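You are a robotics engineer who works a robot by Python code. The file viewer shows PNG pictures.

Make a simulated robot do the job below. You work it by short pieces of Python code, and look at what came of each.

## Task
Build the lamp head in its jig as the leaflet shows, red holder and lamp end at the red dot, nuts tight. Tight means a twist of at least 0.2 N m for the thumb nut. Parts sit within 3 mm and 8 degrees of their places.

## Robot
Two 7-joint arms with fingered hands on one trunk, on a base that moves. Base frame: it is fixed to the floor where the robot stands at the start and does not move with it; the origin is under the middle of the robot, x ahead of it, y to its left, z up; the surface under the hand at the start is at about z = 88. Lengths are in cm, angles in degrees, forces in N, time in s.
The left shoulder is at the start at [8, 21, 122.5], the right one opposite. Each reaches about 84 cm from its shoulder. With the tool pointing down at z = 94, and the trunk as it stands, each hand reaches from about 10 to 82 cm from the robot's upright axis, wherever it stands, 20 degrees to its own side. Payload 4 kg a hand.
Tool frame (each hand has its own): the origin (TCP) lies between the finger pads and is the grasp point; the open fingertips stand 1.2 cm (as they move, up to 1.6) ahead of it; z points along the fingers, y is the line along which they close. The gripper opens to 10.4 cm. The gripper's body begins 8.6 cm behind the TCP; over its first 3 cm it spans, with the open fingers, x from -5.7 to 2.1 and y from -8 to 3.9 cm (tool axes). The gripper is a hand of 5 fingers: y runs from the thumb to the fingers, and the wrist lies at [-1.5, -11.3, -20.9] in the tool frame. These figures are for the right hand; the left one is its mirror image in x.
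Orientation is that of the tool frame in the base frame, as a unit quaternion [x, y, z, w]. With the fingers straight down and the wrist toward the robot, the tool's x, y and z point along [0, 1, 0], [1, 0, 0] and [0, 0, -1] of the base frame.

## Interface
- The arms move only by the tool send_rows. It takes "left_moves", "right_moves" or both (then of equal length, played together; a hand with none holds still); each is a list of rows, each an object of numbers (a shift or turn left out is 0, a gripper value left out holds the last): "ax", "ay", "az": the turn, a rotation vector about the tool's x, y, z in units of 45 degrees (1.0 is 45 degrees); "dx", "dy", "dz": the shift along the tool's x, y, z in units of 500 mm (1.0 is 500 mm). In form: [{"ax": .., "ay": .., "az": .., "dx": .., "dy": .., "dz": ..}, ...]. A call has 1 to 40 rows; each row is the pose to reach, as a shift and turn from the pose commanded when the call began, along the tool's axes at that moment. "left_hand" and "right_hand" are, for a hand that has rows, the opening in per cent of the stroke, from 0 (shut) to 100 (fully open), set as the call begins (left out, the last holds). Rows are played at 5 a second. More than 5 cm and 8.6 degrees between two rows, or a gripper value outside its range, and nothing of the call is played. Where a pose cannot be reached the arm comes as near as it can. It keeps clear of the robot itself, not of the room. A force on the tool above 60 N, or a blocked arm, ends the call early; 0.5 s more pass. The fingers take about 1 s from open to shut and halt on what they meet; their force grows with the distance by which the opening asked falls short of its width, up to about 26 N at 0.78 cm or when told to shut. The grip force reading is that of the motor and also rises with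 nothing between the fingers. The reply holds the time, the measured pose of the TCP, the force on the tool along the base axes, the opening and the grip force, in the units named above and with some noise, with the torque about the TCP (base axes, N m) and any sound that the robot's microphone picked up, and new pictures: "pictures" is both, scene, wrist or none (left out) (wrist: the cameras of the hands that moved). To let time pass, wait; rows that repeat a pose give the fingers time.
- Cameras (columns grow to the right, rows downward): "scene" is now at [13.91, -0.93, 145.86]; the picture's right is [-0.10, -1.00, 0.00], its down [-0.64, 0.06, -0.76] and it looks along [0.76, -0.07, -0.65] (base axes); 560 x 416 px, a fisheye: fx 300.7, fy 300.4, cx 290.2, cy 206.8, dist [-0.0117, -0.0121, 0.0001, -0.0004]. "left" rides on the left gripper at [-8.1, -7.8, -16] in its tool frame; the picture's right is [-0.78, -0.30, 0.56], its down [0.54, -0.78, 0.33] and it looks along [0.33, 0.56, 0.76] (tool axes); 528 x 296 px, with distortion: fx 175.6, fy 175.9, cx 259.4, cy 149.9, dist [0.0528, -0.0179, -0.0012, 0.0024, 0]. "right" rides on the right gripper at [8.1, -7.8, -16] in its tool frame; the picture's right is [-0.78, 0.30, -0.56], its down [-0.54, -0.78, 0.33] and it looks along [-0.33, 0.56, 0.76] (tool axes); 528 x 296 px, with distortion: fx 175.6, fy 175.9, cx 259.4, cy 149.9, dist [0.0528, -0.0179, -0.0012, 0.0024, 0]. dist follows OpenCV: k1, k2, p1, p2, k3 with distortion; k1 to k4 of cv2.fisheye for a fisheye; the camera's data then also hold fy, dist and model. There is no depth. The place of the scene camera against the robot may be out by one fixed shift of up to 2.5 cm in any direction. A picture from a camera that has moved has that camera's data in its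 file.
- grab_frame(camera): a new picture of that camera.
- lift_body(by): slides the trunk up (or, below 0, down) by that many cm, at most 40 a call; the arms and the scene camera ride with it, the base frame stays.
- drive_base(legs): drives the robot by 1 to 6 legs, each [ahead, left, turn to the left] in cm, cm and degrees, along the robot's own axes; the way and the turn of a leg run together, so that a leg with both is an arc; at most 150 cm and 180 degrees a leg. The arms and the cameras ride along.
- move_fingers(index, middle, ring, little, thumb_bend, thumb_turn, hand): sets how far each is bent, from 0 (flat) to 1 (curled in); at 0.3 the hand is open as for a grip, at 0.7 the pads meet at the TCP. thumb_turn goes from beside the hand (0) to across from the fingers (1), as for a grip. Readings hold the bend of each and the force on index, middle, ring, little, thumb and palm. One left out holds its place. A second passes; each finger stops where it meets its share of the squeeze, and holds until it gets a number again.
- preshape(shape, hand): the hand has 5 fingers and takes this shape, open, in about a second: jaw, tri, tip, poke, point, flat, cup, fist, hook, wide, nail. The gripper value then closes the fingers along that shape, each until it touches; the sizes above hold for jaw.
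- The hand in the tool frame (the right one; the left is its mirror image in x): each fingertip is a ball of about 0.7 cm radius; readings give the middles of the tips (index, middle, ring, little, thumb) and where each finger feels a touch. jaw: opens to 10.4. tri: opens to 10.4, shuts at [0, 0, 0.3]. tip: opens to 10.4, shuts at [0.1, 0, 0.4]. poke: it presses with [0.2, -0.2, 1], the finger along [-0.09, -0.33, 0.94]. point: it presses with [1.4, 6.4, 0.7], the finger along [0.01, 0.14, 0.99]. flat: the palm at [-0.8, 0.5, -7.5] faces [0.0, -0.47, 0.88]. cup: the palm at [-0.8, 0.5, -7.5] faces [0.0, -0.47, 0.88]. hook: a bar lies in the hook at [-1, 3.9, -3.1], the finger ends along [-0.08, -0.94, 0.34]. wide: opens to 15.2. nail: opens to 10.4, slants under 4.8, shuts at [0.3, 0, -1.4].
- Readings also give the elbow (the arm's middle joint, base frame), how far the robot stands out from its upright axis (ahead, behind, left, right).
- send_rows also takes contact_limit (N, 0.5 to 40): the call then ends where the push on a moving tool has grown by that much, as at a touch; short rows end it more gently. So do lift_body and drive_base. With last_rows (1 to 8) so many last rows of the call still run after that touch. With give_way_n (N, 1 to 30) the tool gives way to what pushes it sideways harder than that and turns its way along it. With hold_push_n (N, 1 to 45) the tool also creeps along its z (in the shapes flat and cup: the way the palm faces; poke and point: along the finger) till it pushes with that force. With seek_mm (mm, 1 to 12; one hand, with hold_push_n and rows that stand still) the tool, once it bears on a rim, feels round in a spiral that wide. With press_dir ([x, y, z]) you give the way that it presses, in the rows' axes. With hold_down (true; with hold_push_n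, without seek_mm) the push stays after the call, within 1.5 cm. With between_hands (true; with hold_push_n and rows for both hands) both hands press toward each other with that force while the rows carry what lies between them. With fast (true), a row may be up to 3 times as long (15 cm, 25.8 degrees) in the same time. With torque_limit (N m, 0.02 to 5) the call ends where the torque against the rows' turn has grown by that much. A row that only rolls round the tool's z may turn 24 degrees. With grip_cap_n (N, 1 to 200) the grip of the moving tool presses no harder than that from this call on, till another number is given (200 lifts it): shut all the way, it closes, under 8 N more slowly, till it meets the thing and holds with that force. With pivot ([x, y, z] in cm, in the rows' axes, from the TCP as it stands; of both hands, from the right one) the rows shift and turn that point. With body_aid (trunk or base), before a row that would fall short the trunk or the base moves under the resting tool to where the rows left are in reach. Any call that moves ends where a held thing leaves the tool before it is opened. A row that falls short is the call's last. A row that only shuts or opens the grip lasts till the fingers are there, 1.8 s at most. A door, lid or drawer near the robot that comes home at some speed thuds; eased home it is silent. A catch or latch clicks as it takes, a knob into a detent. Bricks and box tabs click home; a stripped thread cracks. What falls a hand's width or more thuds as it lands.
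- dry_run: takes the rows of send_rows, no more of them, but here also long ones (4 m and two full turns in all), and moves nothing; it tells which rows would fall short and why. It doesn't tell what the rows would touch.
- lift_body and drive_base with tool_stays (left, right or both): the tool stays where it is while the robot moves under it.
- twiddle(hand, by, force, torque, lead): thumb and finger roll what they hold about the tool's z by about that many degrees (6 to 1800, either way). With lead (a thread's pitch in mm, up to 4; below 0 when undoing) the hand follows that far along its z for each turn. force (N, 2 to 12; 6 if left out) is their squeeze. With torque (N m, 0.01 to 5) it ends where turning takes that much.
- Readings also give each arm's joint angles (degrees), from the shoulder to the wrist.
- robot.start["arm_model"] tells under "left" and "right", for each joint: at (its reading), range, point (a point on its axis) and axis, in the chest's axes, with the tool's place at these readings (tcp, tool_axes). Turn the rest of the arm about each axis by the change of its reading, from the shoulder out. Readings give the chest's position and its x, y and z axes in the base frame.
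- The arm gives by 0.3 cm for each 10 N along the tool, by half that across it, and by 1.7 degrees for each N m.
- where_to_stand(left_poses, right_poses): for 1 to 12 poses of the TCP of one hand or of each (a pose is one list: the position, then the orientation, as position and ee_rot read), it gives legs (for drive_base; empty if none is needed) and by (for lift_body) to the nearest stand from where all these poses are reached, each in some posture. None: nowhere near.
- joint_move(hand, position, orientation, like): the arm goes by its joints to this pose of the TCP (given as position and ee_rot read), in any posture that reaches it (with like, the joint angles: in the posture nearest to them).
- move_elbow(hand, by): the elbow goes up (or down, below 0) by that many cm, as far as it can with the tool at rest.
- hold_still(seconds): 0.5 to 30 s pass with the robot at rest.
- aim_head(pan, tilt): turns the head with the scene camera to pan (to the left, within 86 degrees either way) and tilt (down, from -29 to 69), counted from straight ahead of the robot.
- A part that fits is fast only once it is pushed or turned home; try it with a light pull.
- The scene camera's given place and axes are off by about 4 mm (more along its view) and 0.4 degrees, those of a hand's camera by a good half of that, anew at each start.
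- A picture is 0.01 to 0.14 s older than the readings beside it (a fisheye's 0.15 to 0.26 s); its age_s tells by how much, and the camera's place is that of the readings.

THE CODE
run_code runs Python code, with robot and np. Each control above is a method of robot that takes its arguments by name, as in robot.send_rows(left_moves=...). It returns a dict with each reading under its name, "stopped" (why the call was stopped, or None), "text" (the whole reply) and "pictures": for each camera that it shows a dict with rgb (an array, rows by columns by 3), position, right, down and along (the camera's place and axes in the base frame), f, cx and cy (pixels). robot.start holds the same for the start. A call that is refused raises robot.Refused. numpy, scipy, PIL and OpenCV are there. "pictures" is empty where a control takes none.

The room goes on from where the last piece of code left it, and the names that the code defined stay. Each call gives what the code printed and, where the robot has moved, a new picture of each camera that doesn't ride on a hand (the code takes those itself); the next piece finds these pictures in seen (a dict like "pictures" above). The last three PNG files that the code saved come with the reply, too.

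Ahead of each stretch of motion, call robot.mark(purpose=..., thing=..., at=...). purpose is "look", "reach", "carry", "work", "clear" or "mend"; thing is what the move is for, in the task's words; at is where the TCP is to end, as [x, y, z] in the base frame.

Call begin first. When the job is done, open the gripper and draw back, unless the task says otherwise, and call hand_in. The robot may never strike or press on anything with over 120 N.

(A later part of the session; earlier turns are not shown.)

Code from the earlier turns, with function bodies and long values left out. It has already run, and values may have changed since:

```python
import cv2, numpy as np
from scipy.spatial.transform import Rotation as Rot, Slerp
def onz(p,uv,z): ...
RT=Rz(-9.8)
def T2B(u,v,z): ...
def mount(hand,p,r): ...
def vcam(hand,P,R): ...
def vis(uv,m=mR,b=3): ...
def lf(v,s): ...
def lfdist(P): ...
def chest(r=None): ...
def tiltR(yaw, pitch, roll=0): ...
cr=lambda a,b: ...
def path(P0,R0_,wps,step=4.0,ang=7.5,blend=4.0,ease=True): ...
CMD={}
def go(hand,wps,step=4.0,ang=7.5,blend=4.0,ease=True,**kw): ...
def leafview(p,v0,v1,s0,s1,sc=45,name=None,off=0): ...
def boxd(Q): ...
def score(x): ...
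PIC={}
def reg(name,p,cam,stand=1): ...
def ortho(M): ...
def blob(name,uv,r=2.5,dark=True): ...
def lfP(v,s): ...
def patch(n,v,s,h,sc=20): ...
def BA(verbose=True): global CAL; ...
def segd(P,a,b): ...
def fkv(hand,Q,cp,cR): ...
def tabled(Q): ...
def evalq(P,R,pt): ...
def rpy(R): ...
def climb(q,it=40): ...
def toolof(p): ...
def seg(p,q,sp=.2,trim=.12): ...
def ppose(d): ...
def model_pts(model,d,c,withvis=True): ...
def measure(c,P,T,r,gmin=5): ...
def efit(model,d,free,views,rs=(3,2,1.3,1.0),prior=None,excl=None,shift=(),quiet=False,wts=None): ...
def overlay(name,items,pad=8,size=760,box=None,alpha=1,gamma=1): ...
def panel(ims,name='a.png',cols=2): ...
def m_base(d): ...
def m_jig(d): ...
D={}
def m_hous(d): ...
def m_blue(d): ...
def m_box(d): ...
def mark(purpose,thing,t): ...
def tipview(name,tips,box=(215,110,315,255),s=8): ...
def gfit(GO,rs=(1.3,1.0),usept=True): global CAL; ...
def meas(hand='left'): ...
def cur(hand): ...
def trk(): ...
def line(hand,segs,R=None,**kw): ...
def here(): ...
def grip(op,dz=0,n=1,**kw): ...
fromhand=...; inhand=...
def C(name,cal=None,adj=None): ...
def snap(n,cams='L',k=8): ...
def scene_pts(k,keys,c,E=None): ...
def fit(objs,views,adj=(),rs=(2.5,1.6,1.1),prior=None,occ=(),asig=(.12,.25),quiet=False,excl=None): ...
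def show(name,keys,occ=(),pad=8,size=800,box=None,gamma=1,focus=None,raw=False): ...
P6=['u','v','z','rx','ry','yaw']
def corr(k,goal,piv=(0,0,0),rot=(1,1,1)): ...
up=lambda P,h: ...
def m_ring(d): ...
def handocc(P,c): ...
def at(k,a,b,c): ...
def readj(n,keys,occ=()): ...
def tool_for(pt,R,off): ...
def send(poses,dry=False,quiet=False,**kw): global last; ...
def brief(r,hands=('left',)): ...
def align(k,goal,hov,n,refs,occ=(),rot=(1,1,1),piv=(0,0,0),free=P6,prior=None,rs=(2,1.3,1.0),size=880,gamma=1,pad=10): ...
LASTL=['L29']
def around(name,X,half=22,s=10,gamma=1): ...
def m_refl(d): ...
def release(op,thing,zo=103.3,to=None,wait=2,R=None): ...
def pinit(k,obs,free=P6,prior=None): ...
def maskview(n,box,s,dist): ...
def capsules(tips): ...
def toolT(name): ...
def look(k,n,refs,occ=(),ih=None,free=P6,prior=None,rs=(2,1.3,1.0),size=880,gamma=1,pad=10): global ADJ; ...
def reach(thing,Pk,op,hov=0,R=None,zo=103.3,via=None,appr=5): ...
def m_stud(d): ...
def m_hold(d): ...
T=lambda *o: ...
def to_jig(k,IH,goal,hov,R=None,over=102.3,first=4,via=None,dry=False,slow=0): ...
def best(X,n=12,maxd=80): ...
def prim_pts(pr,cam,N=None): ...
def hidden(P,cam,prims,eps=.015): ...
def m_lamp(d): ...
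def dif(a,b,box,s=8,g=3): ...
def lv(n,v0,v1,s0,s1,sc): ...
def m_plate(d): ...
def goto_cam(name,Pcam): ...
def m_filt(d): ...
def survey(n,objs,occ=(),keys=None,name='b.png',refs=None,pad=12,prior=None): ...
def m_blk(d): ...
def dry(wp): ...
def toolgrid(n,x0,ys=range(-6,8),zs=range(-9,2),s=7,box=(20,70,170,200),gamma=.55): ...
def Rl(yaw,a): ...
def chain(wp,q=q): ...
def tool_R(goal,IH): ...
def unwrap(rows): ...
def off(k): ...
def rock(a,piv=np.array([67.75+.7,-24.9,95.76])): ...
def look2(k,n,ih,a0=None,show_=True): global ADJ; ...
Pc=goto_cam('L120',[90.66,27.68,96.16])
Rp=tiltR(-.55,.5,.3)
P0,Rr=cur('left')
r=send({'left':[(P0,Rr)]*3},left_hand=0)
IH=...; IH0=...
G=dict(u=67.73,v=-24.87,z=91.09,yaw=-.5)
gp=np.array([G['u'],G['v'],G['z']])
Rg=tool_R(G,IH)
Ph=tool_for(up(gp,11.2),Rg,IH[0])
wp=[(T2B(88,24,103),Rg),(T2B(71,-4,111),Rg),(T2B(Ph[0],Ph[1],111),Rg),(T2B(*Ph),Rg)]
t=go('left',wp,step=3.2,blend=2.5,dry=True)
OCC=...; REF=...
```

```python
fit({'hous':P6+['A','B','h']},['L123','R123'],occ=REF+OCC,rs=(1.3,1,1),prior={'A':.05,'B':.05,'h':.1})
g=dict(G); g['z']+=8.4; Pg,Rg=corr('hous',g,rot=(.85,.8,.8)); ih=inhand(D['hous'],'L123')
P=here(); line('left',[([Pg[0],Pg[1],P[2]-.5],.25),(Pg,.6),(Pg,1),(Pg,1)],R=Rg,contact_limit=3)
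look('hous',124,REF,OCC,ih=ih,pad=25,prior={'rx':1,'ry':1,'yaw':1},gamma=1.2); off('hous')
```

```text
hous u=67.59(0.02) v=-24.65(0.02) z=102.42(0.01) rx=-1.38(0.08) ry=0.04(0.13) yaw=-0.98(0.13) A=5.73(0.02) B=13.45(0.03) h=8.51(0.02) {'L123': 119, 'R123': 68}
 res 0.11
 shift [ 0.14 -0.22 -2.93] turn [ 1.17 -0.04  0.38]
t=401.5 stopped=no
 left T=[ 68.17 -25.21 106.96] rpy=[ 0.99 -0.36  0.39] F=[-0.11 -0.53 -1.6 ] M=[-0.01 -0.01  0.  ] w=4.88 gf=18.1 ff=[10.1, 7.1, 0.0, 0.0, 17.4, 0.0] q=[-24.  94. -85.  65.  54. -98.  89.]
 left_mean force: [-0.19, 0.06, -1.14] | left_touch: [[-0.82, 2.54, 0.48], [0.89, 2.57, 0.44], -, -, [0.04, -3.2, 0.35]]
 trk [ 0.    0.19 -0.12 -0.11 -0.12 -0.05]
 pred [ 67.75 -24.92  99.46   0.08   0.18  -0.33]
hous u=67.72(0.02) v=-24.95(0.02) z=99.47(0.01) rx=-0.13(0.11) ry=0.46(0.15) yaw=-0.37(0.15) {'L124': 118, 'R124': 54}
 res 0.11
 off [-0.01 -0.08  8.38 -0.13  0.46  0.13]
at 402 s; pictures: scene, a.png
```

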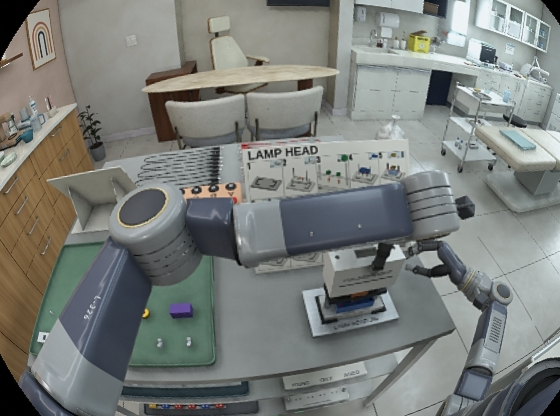

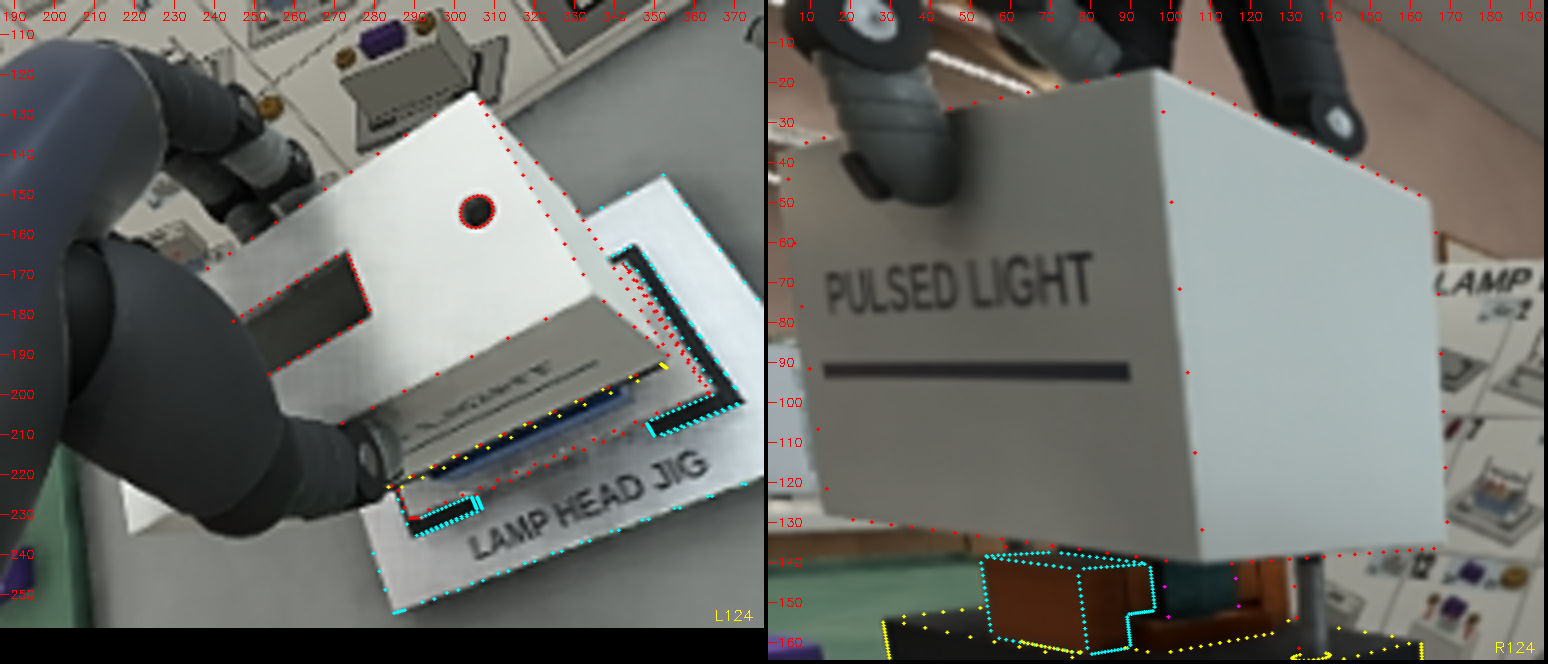

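```python
def step(k,hov,n,st=.5,rot=(.5,.5,.5),lim=3,Gg=None,gamma=1.2,pad=25):
    g=dict(Gg or G); g['z']+=hov; Pg,Rg=corr(k,g,rot=rot); ih=inhand(D[k],LASTL[0]); P=here()
    line('left',[([Pg[0],Pg[1],P[2]-min(.3,(P[2]-Pg[2])/2)],.3),(Pg,st),(Pg,1)],R=Rg,contact_limit=lim)
    look(k,n,REF,OCC,ih=ih,pad=pad,prior={'rx':1,'ry':1,'yaw':1},gamma=gamma); off(k)
REF=['jig','base','plate']; OCC=['blue','sp1','sp2','stL','stR','filt','b1','b2','guide']
step('hous',6.12,125,Gg=dict(G,v=-24.85,u=67.74))
```

```text
shift [ 0.02  0.1  -2.26] turn [ 0.06 -0.23 -0.07]
t=403.1 stopped=no
 left T=[ 67.97 -25.08 104.76] rpy=[ 1.07 -0.32  0.32] F=[-0.71 -0.02 -0.9 ] M=[ 0.02  0.02 -0.03] w=4.88 gf=17.7 ff=[10.2, 7.2, 0.0, 0.1, 17.4, 0.0] q=[-24.  92. -86.  66.  52. -97.  91.]
 left_touch: [[-0.79, 2.67, 0.37], [0.87, 2.55, 0.39], -, -, [-0.03, -3.18, 0.22]]
 trk [-0.19  0.23 -0.06 -0.1   0.15 -0.05]
 pred [ 67.59 -24.93  97.18   0.08   0.13  -0.33]
hous u=67.55(0.02) v=-24.93(0.01) z=97.29(0.01) rx=0.19(0.11) ry=-0.01(0.14) yaw=-0.14(0.09) {'L125': 118, 'R125': 62}
 res 0.15
 off [-0.18 -0.06  6.2   0.19 -0.01  0.36]
at 403 s; pictures: scene, a.png
```

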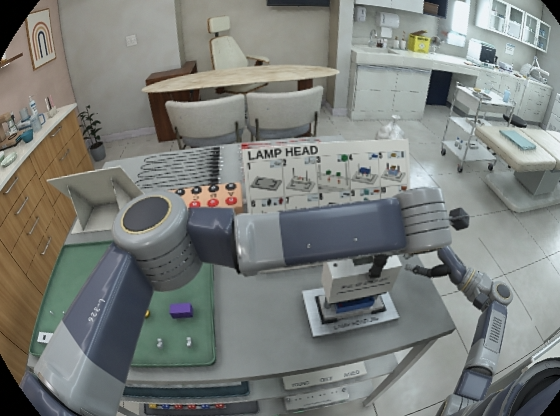

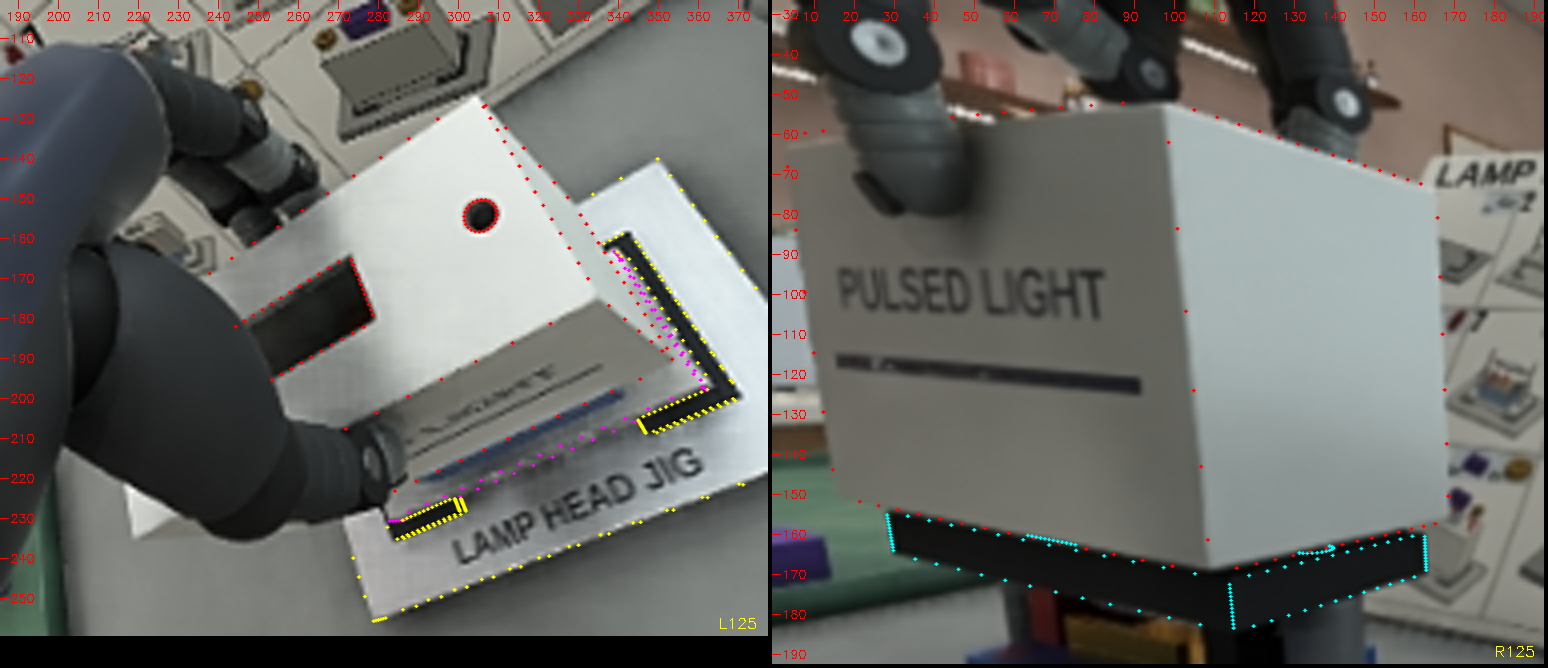

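```python
ih=inhand(D['hous'],LASTL[0]); P=here(); P1=P+np.array([.15,.06,-.15])
line('left',[(P1,.07),(P1,1),(P1,1)],contact_limit=3)
look('hous',126,REF,OCC,ih=ih,pad=25,prior={'rx':1,'ry':1,'yaw':1},gamma=1.2); off('hous')
```

```text
t=404.7 stopped=no
 left T=[ 68.16 -24.95 104.46] rpy=[ 1.12 -0.32  0.42] F=[-0.49 -1.3  -1.8 ] M=[-0.01 -0.01  0.01] w=4.91 gf=17.9 ff=[10.0, 8.4, 0.0, 0.0, 18.4, 0.0] q=[-23.  91. -86.  66.  52. -96.  90.]
 left_mean force: [-0.16, 0.15, -1.31] | left_touch: [[-0.98, 2.58, 0.48], [0.86, 2.57, 0.4], -, -, [-0.03, -3.2, 0.38]]
 trk [-0.15  0.3  -0.21 -0.06  0.15  0.06]
 pred [ 67.73 -24.81  97.1    0.24  -0.04  -0.14]
hous u=67.77(0.02) v=-24.72(0.01) z=97.12(0.01) rx=1.10(0.11) ry=-0.36(0.15) yaw=-0.30(0.09) {'L126': 117, 'R126': 62}
 res 0.17
 off [ 0.04  0.15  6.03  1.1  -0.36  0.2 ]
at 405 s; pictures: scene, a.png
```

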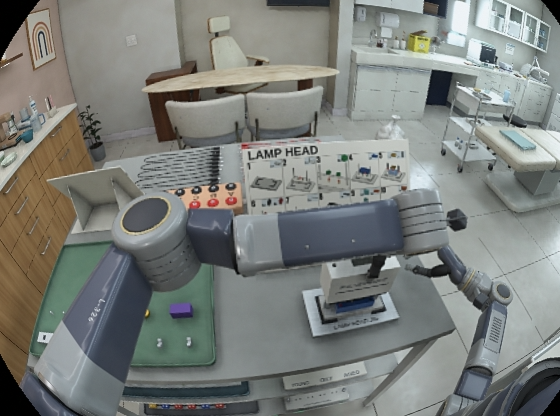

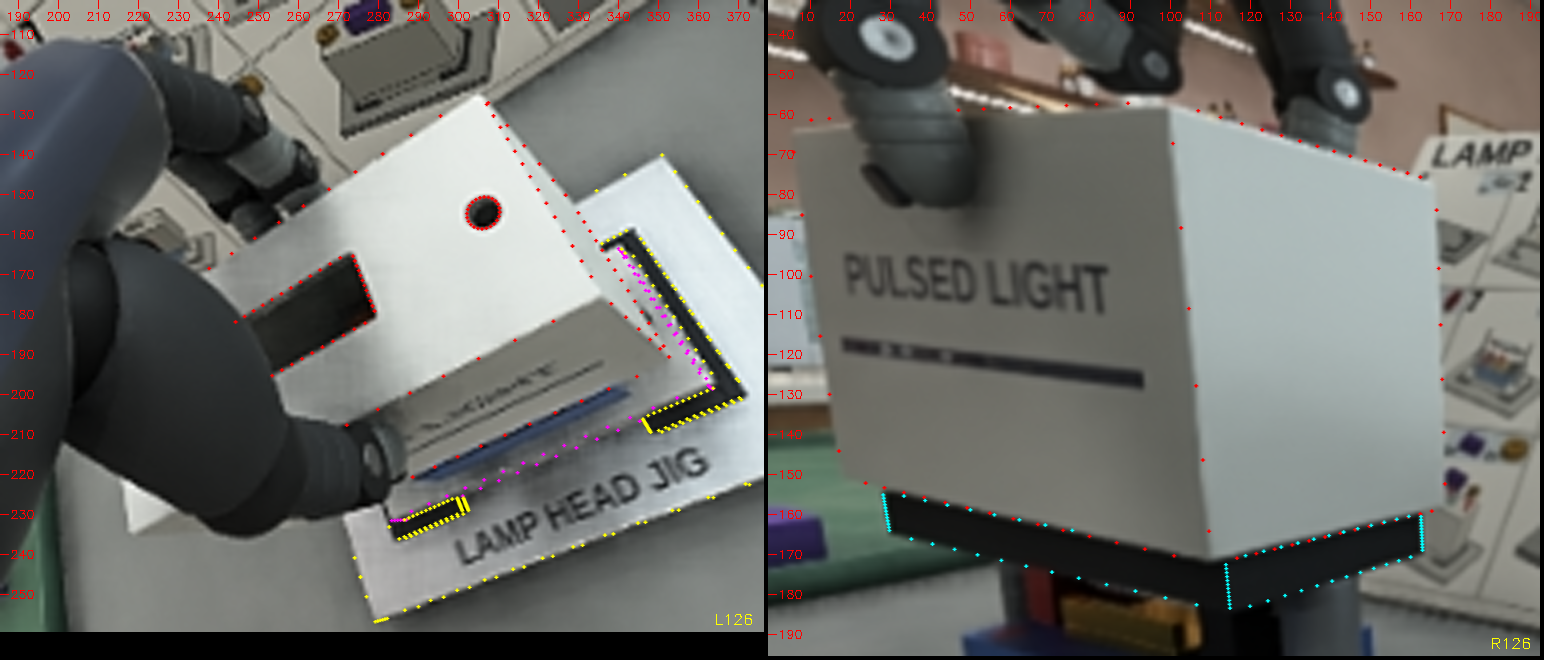

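```python
mark('work','housing',up(here(),-6))
ih=inhand(D['hous'],LASTL[0]); P=here(); P1=P+np.array([-.01,-.07,-.05])
line('left',[(P1,.05),(up(P1,-.5),.08),(up(P1,-.5),1)],contact_limit=2.5)
look('hous',127,REF,OCC,ih=ih,pad=25,prior={'rx':1,'ry':1,'yaw':1},gamma=1.2); off('hous')
```

```text
t=406.9 stopped=no
 left T=[ 68.22 -25.03 104.  ] rpy=[ 1.04 -0.22  0.26] F=[ 0.13 -0.18 -1.  ] M=[-0.03 -0.04  0.02] w=4.91 gf=17.9 ff=[10.0, 8.3, 0.0, 0.1, 18.4, 0.0] q=[-23.  91. -87.  66.  52. -96.  91.]
 left_touch: [[-0.9, 2.57, 0.35], [0.92, 2.57, 0.33], -, -, [0.04, -3.24, 0.25]]
 trk [-0.07  0.29 -0.12 -0.13  0.25 -0.1 ]
 pred [ 67.74 -24.78  96.57   1.05  -0.14  -0.36]
hous u=67.71(0.02) v=-24.76(0.02) z=96.54(0.02) rx=1.14(0.13) ry=0.07(0.16) yaw=-0.24(0.12) {'L127': 118, 'R127': 61}
 res 0.17
 off [-0.02  0.11  5.45  1.14  0.07  0.26]
at 407 s; pictures: scene, a.png
```

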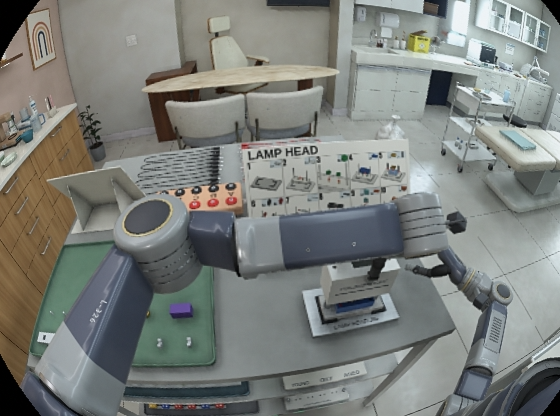

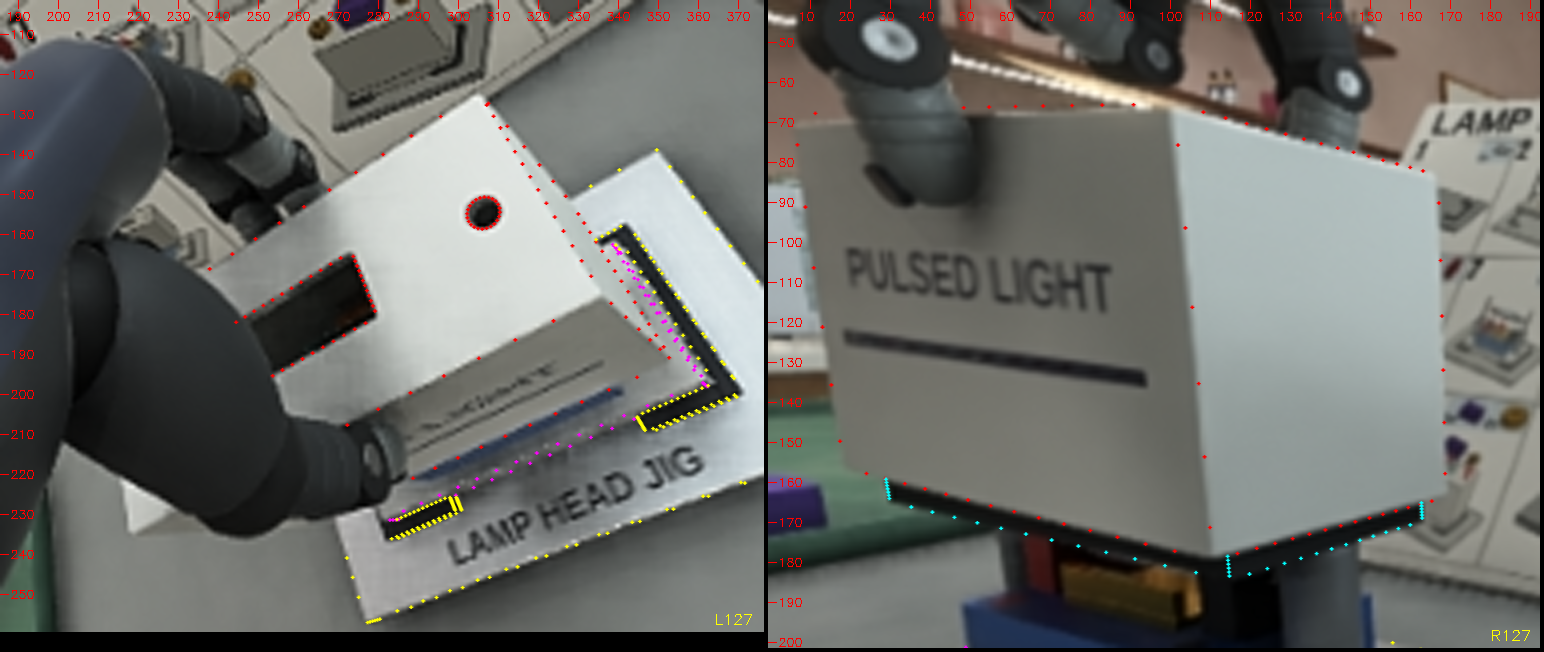

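```python
ih=inhand(D['hous'],LASTL[0]); P=here(); P1=P+np.array([.0,.03,-2.75])
line('left',[(P1,.35),(P1,1),(P1,1)],contact_limit=2.5)
REF=['jig','base']; OCC=['blue','sp1','sp2','stL','stR','filt','b1','b2','guide','plate']
look('hous',128,REF,OCC,ih=ih,pad=25,prior={'rx':1,'ry':1,'yaw':1},gamma=1.2); off('hous')
fit({'hous':P6},['L128','R128'],occ=REF+OCC,rs=(4,3,2,1.3,1)); print('top',at('hous',0,0,8.4)); off('hous')
panel([show('L128',['hous','guide','stR'],box=(235,140,320,205),size=1000,gamma=.6,raw=True),show('R128',['hous'],pad=10,size=900)],'b.png')
```

```text
t=409.3 stopped=no
 left T=[ 68.12 -25.01 101.45] rpy=[ 1.09 -0.35  0.3 ] F=[ 1.01 -0.54 -1.6 ] M=[-0.01  0.02  0.01] w=4.91 gf=17.9 ff=[10.1, 8.3, 0.0, 0.0, 18.4, 0.0] q=[-23.  88. -88.  66.  50. -94.  92.]
 left_mean force: [-0.33, -0.03, -1.28] | left_touch: [[-0.92, 2.57, 0.39], [0.87, 2.54, 0.31], -, -, [-0.02, -3.18, 0.35]]
 trk [-0.18  0.28  0.08 -0.08  0.12 -0.07]
 pred [ 67.66 -24.72  93.79   1.14  -0.02  -0.2 ]
hous u=67.70(0.02) v=-24.79(0.01) z=93.80(0.01) rx=0.72(0.12) ry=-0.28(0.12) yaw=-0.25(0.10) {'L128': 120, 'R128': 86}
 res 0.13
 off [-0.03  0.08  2.71  0.72 -0.28  0.25]
hous u=67.70(0.02) v=-24.78(0.01) z=93.80(0.01) rx=0.72(0.12) ry=-0.30(0.12) yaw=-0.24(0.11) {'L128': 120, 'R128': 87}
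 res 0.13
top [ 67.65 -24.89 102.2 ]
 off [-0.03  0.09  2.71  0.72 -0.3   0.26]
at 409 s; pictures: scene, a.png, b.png
```

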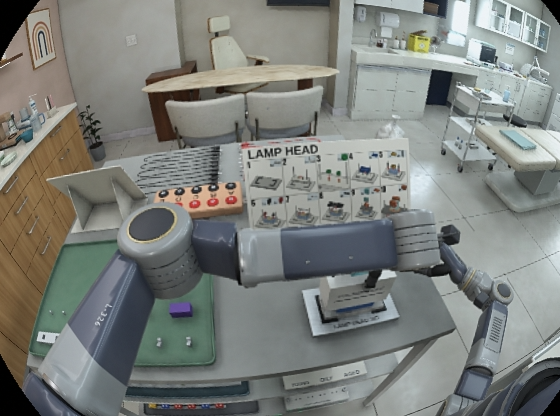

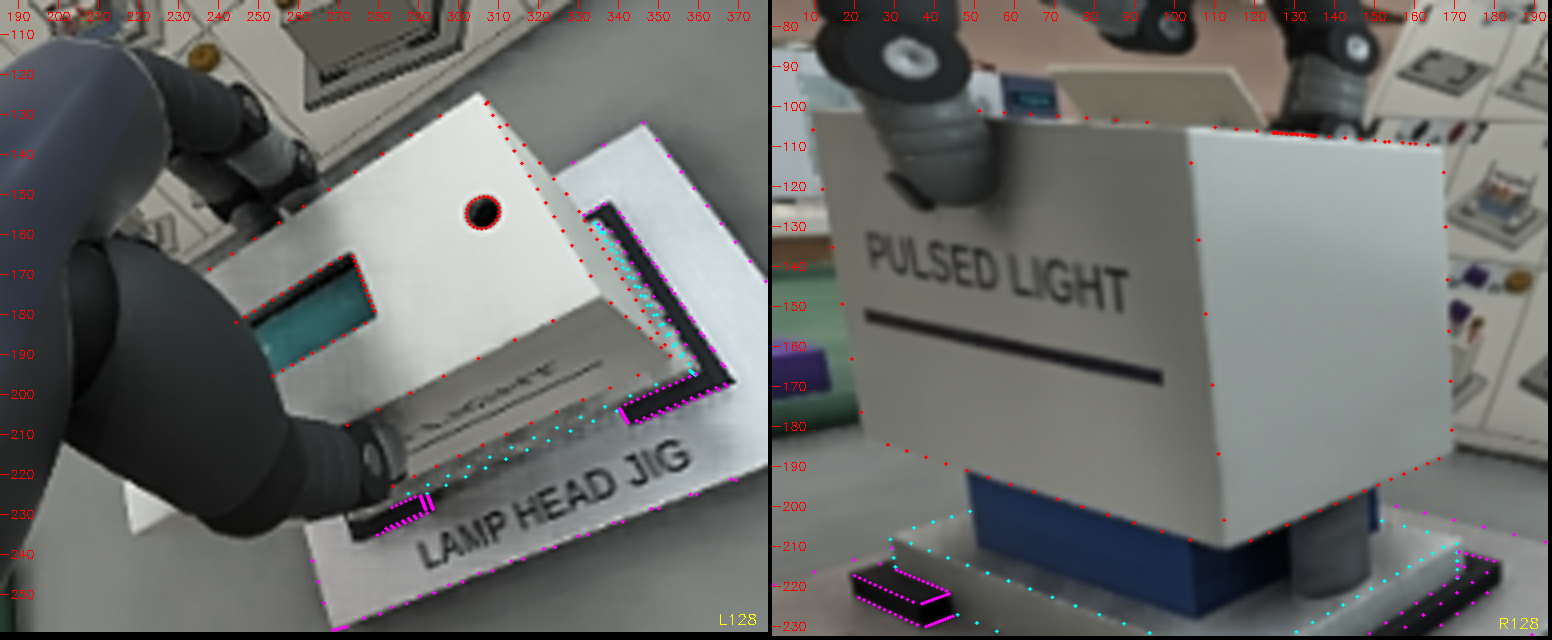

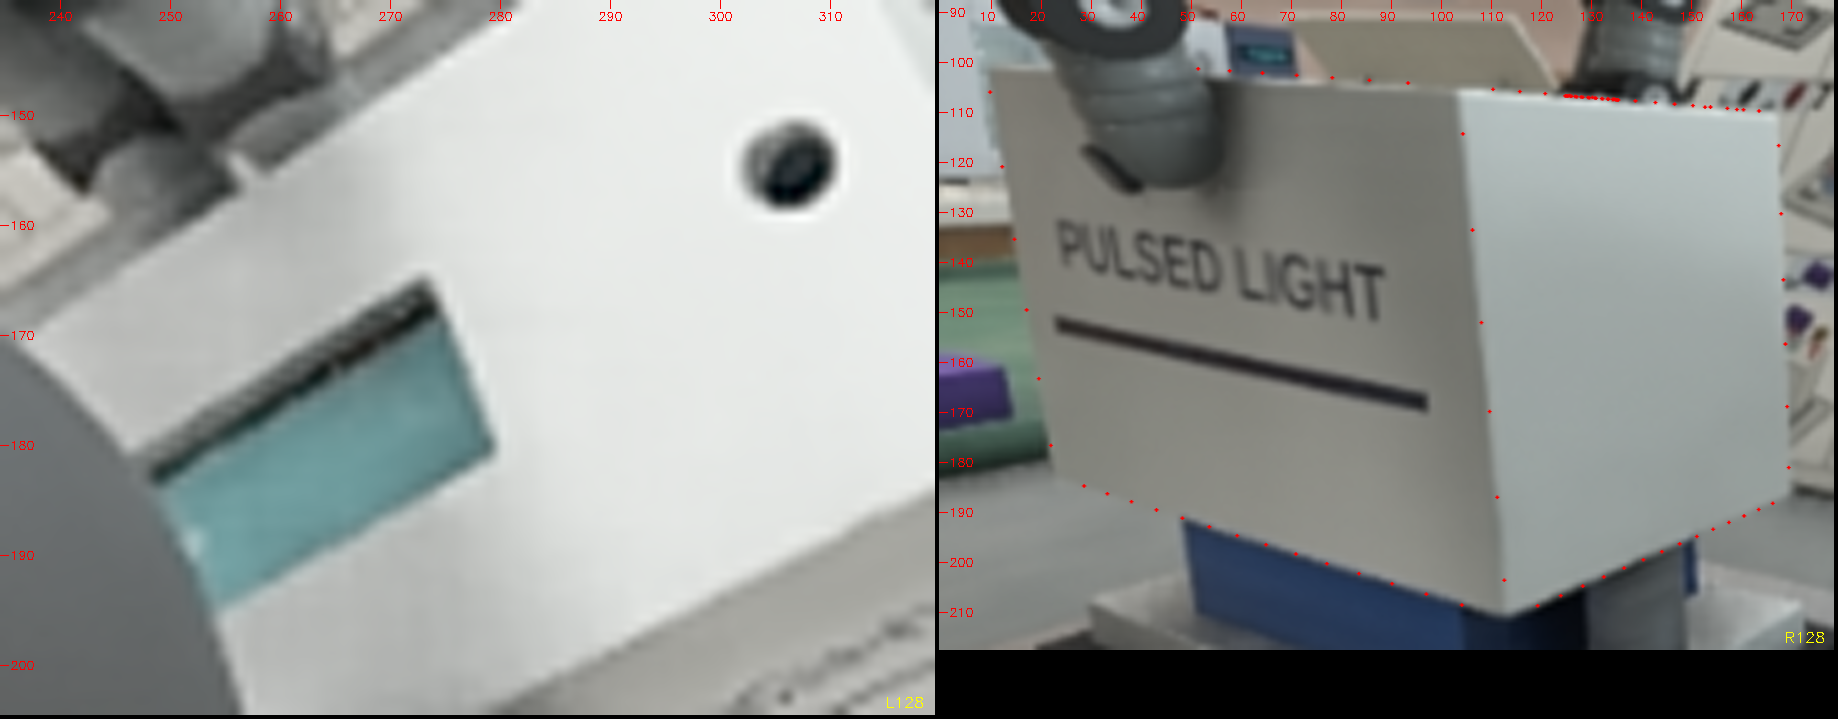

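```python
ih=inhand(D['hous'],LASTL[0]); P=here(); P1=P+np.array([.08,.0,-.85])
line('left',[(P1,.11),(P1,1),(P1,1)],contact_limit=2.5)
look('hous',129,REF,OCC,ih=ih,pad=25,prior={'rx':1,'ry':1,'yaw':1},gamma=1.2); off('hous'); print('top',at('hous',0,0,8.4),'holes',at('hous',0,5.5,8.2),at('hous',0,-5.5,8.2))
```

```text
t=410.7 stopped=stopped in row 4 (left hand): the force on the tool changed by as much
 left T=[ 68.21 -25.06 101.33] rpy=[ 0.95 -0.25  0.35] F=[0.69 0.12 1.2 ] M=[-0.05 -0.01  0.  ] w=4.9 gf=17.7 ff=[10.6, 7.3, 0.0, 0.0, 18.2, 0.0] q=[-23.  89. -90.  66.  52. -93.  93.]
 left_touch: [[-0.94, 2.67, 0.37], [0.91, 2.61, 0.35], -, -, [-0.11, -3.22, 0.29]]
 trk [-0.09  0.23 -0.01 -0.22  0.22 -0.02]
 pred [ 67.79 -24.82  93.69   0.67  -0.16  -0.31]
hous u=67.77(0.02) v=-25.04(0.02) z=93.71(0.02) rx=-0.93(0.15) ry=-0.15(0.14) yaw=0.71(0.10) {'L129': 111, 'R129': 61}
 res 0.17
 off [ 0.04 -0.17  2.62 -0.93 -0.15  1.21]
top [ 67.75 -24.91 102.11] holes [ 67.68 -19.41 101.82] [ 67.81 -30.41 102.  ]
at 411 s; pictures: scene, a.png
```

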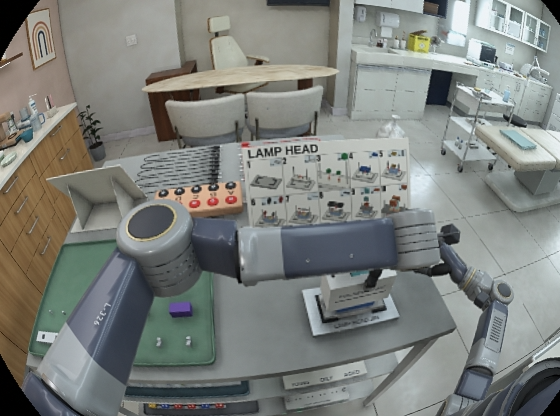

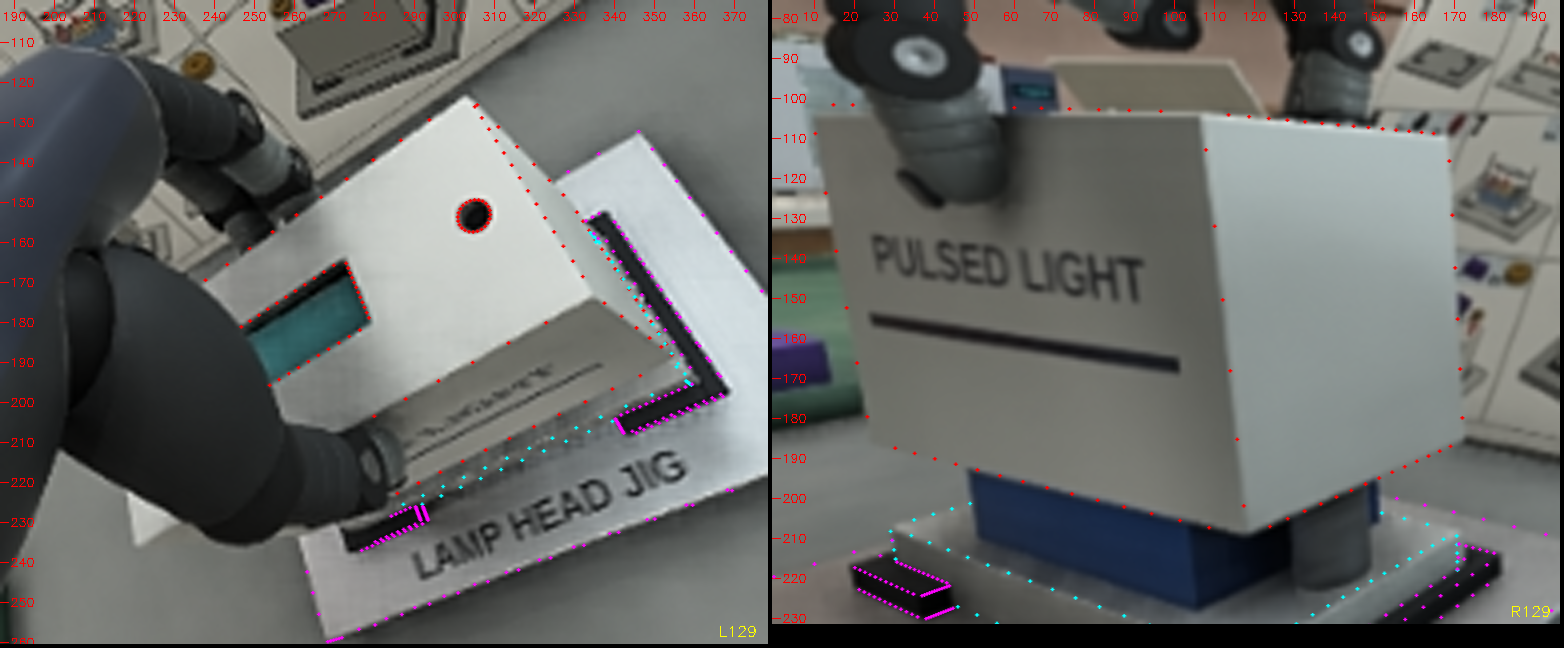

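```python
H129=dict(D['hous'])
def edge_pts(n,pts,dirn,sign=1,ch=None,r=2.5):
    c=C(n); out=[]
    for p in pts:
        t=np.arange(-r,r+.01,.1); uv=np.array(p)+t[:,None]*np.array(dirn)
        im=c['rgb'].astype(np.float32); val=cv2.remap(im,uv[:,0:1].astype(np.float32),uv[:,1:2].astype(np.float32),cv2.INTER_CUBIC)[:,0].mean(1)
        g=np.gradient(val)*sign; i=g.argmax(); out.append(uv[i])
    return np.array(out)
nrm=np.array([.5,.866])
for n in ['L128','L129']:
    c=C(n); base=[(272-k*.866*3,169.3+k*.5*3-(0 if n=='L128' else .6)) for k in range(8)]
    e=edge_pts(n,base,nrm,1,r=1.8); print(n,'guide far edge',np.array([onz(c,p,101.65)[:2] for p in e]).round(2).T)
    e=edge_pts(n,[(p[0]-1.9,p[1]-3.2) for p in base],nrm,-1,r=1.8); print('  window far edge',np.array([onz(c,p,102.3 if n=='L128' else 102.21)[:2] for p in e]).round(2).T)
panel([show(n,['guide'],box=(240,155,290,200),size=900,gamma=.6) for n in ['L128','L129']]+[show(n,['hous'],box=(240,155,290,200),size=900,gamma=.5,raw=True) for n in ['L128','L129']])
print(D['guide'],D['hous'])
```

```text
L128 guide far edge [[ 68.48  68.5   68.51  68.51  68.49  68.5   68.49  68.52]
 [-26.41 -26.07 -25.72 -25.37 -25.03 -24.67 -24.31 -23.93]]
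  window far edge [[ 68.59  68.58  68.62  68.61  68.59  68.6   68.57  68.63]
 [-26.62 -26.29 -25.95 -25.61 -25.28 -24.93 -24.58 -24.21]]
L129 guide far edge [[ 68.59  68.61  68.62  68.58  68.6   68.55  68.56  68.59]
 [-26.5  -26.17 -25.82 -25.49 -25.13 -24.79 -24.43 -24.06]]
  window far edge [[ 68.73  68.75  68.71  68.69  68.7   68.68  68.69  68.7 ]
 [-26.68 -26.35 -26.02 -25.69 -25.34 -25.   -24.65 -24.29]]
{'u': 67.70136432904856, 'v': -24.893911385865945, 'z': 97.2667343597374, 'yaw': -0.5590127065458418, 'rx': -0.2816358283797524, 'ry': -0.9217925402379387, 'A': 1.5577500269587268, 'B': 3.928739567562762, 'h': 4.399062487857347} {'u': 67.76952054068305, 'v': -25.04411734595863, 'z': 93.7102824098672, 'yaw': 0.713258091280153, 'h': 8.509243466987211, 'A': 5.733391306896374, 'B': 13.452303719176099, 'a': 1.8568393090924313, 'b': 4.216031746492546, 'sb': 5.448151268717811, 'r': 0.38074257214796176, 'rx': -0.9343785770257956, 'ry': -0.14820068223010316}
at 411 s; pictures: a.png
```

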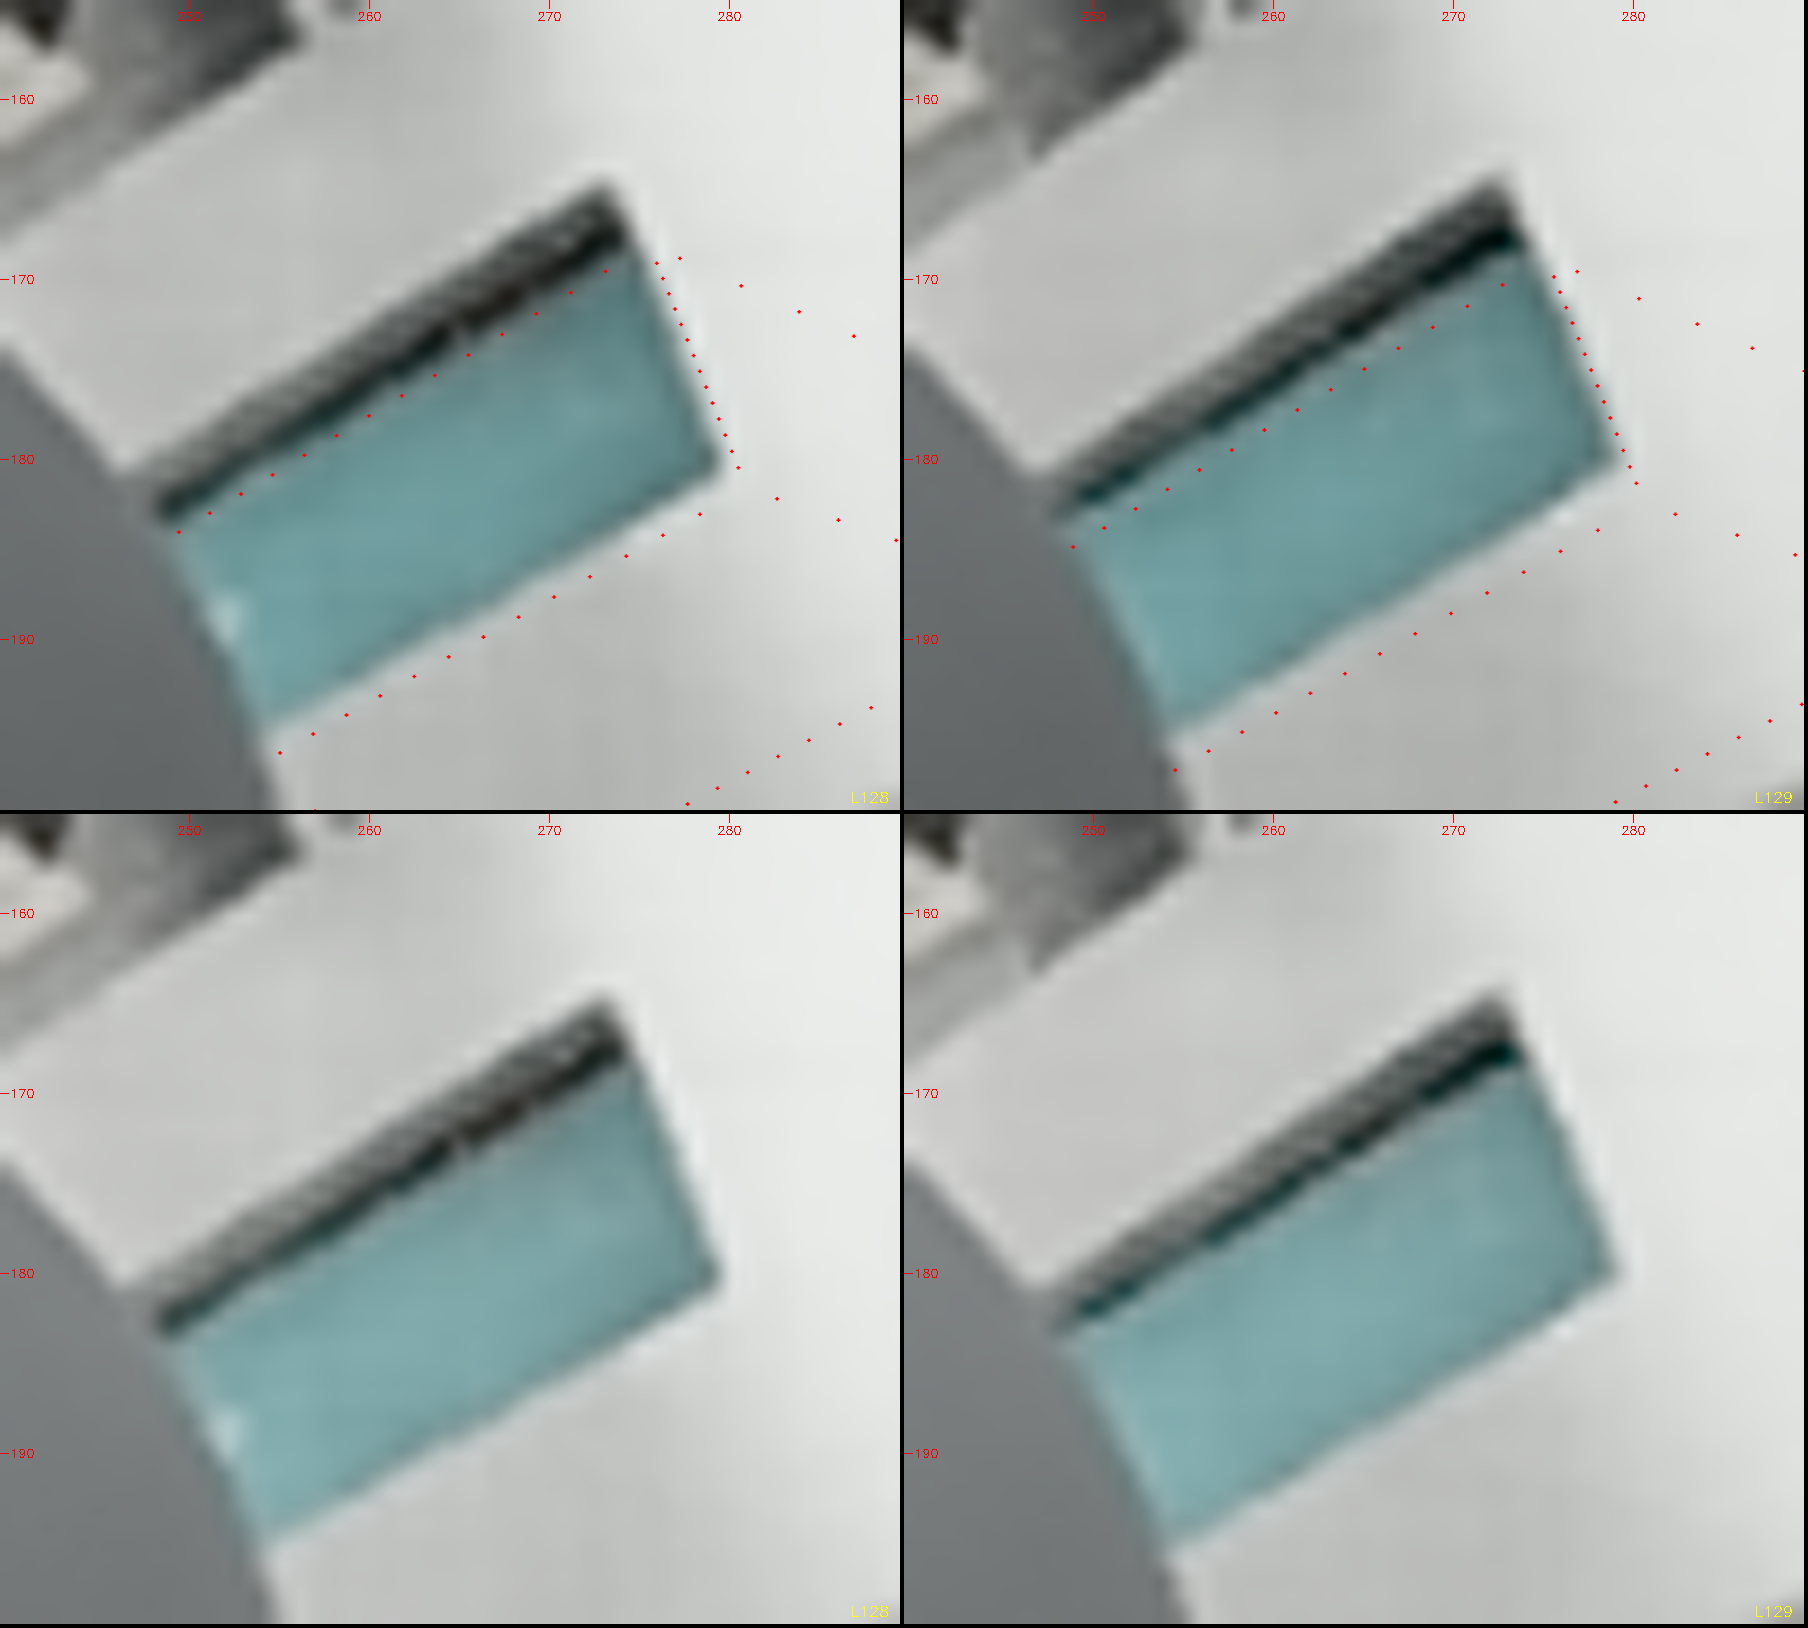

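```python
mark('mend','housing',here())
ih=inhand(D['hous'],LASTL[0]); P0,Rr=cur('left'); P=here(); P1=P+np.array([-.02,-.14,.12])
R1=RT@Rot.from_euler('xz',[.8,-.7],degrees=True).as_matrix()@RT.T@Rr
pp=[(P0+[0,0,.12],Rr)]+[(T2B(*(up(P,.12)+(P1-up(P,.12))*t)),Slerp([0,1],Rot.from_matrix([Rr,R1]))(t).as_matrix()) for t in (.33,.66,1,1,1)]
send({'left':pp},contact_limit=4); trk()
look('hous',130,REF,OCC,ih=ih,pad=25,prior={'rx':1,'ry':1,'yaw':1},gamma=1.2,rs=(3,2,1.3,1)); off('hous'); print('top',at('hous',0,0,8.4),'holes',at('hous',0,5.5,8.2),at('hous',0,-5.5,8.2))
snap(130,'S',12)
panel([show('L130',['hous'],box=(240,140,320,200),size=1000,gamma=.5,raw=True),around('S130',at('hous',0,0,8.4),28,14)],'b.png')
```

```text
t=412.1 stopped=no
 left T=[ 68.15 -25.07 101.17] rpy=[ 2.08 -0.37 -0.11] F=[ 0.38  0.17 -2.  ] M=[-0.03  0.02 -0.01] w=4.9 gf=18.1 ff=[10.5, 7.8, 0.0, 0.0, 18.4, 0.0] q=[-24.  89. -90.  65.  52. -94.  92.]
 left_mean force: [0.21, 0.26, -1.47] | left_touch: [[-0.76, 2.61, 0.39], [0.9, 2.6, 0.32], -, -, [-0.03, -3.25, 0.24]]
 trk [-0.13  0.36 -0.28  0.11  0.1   0.23]
 pred [ 67.76 -25.    93.71   0.18  -0.46   0.3 ]
hous u=67.75(0.02) v=-24.86(0.01) z=93.71(0.01) rx=1.20(0.07) ry=-0.27(0.13) yaw=-0.39(0.10) {'L130': 116, 'R130': 160}
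 res 0.19
 off [ 0.02  0.01  2.62  1.2  -0.27  0.11]
top [ 67.71 -25.03 102.11] holes [ 67.75 -19.53 102.03] [ 67.67 -30.53 101.8 ]
at 412 s; pictures: scene, a.png, b.png
```

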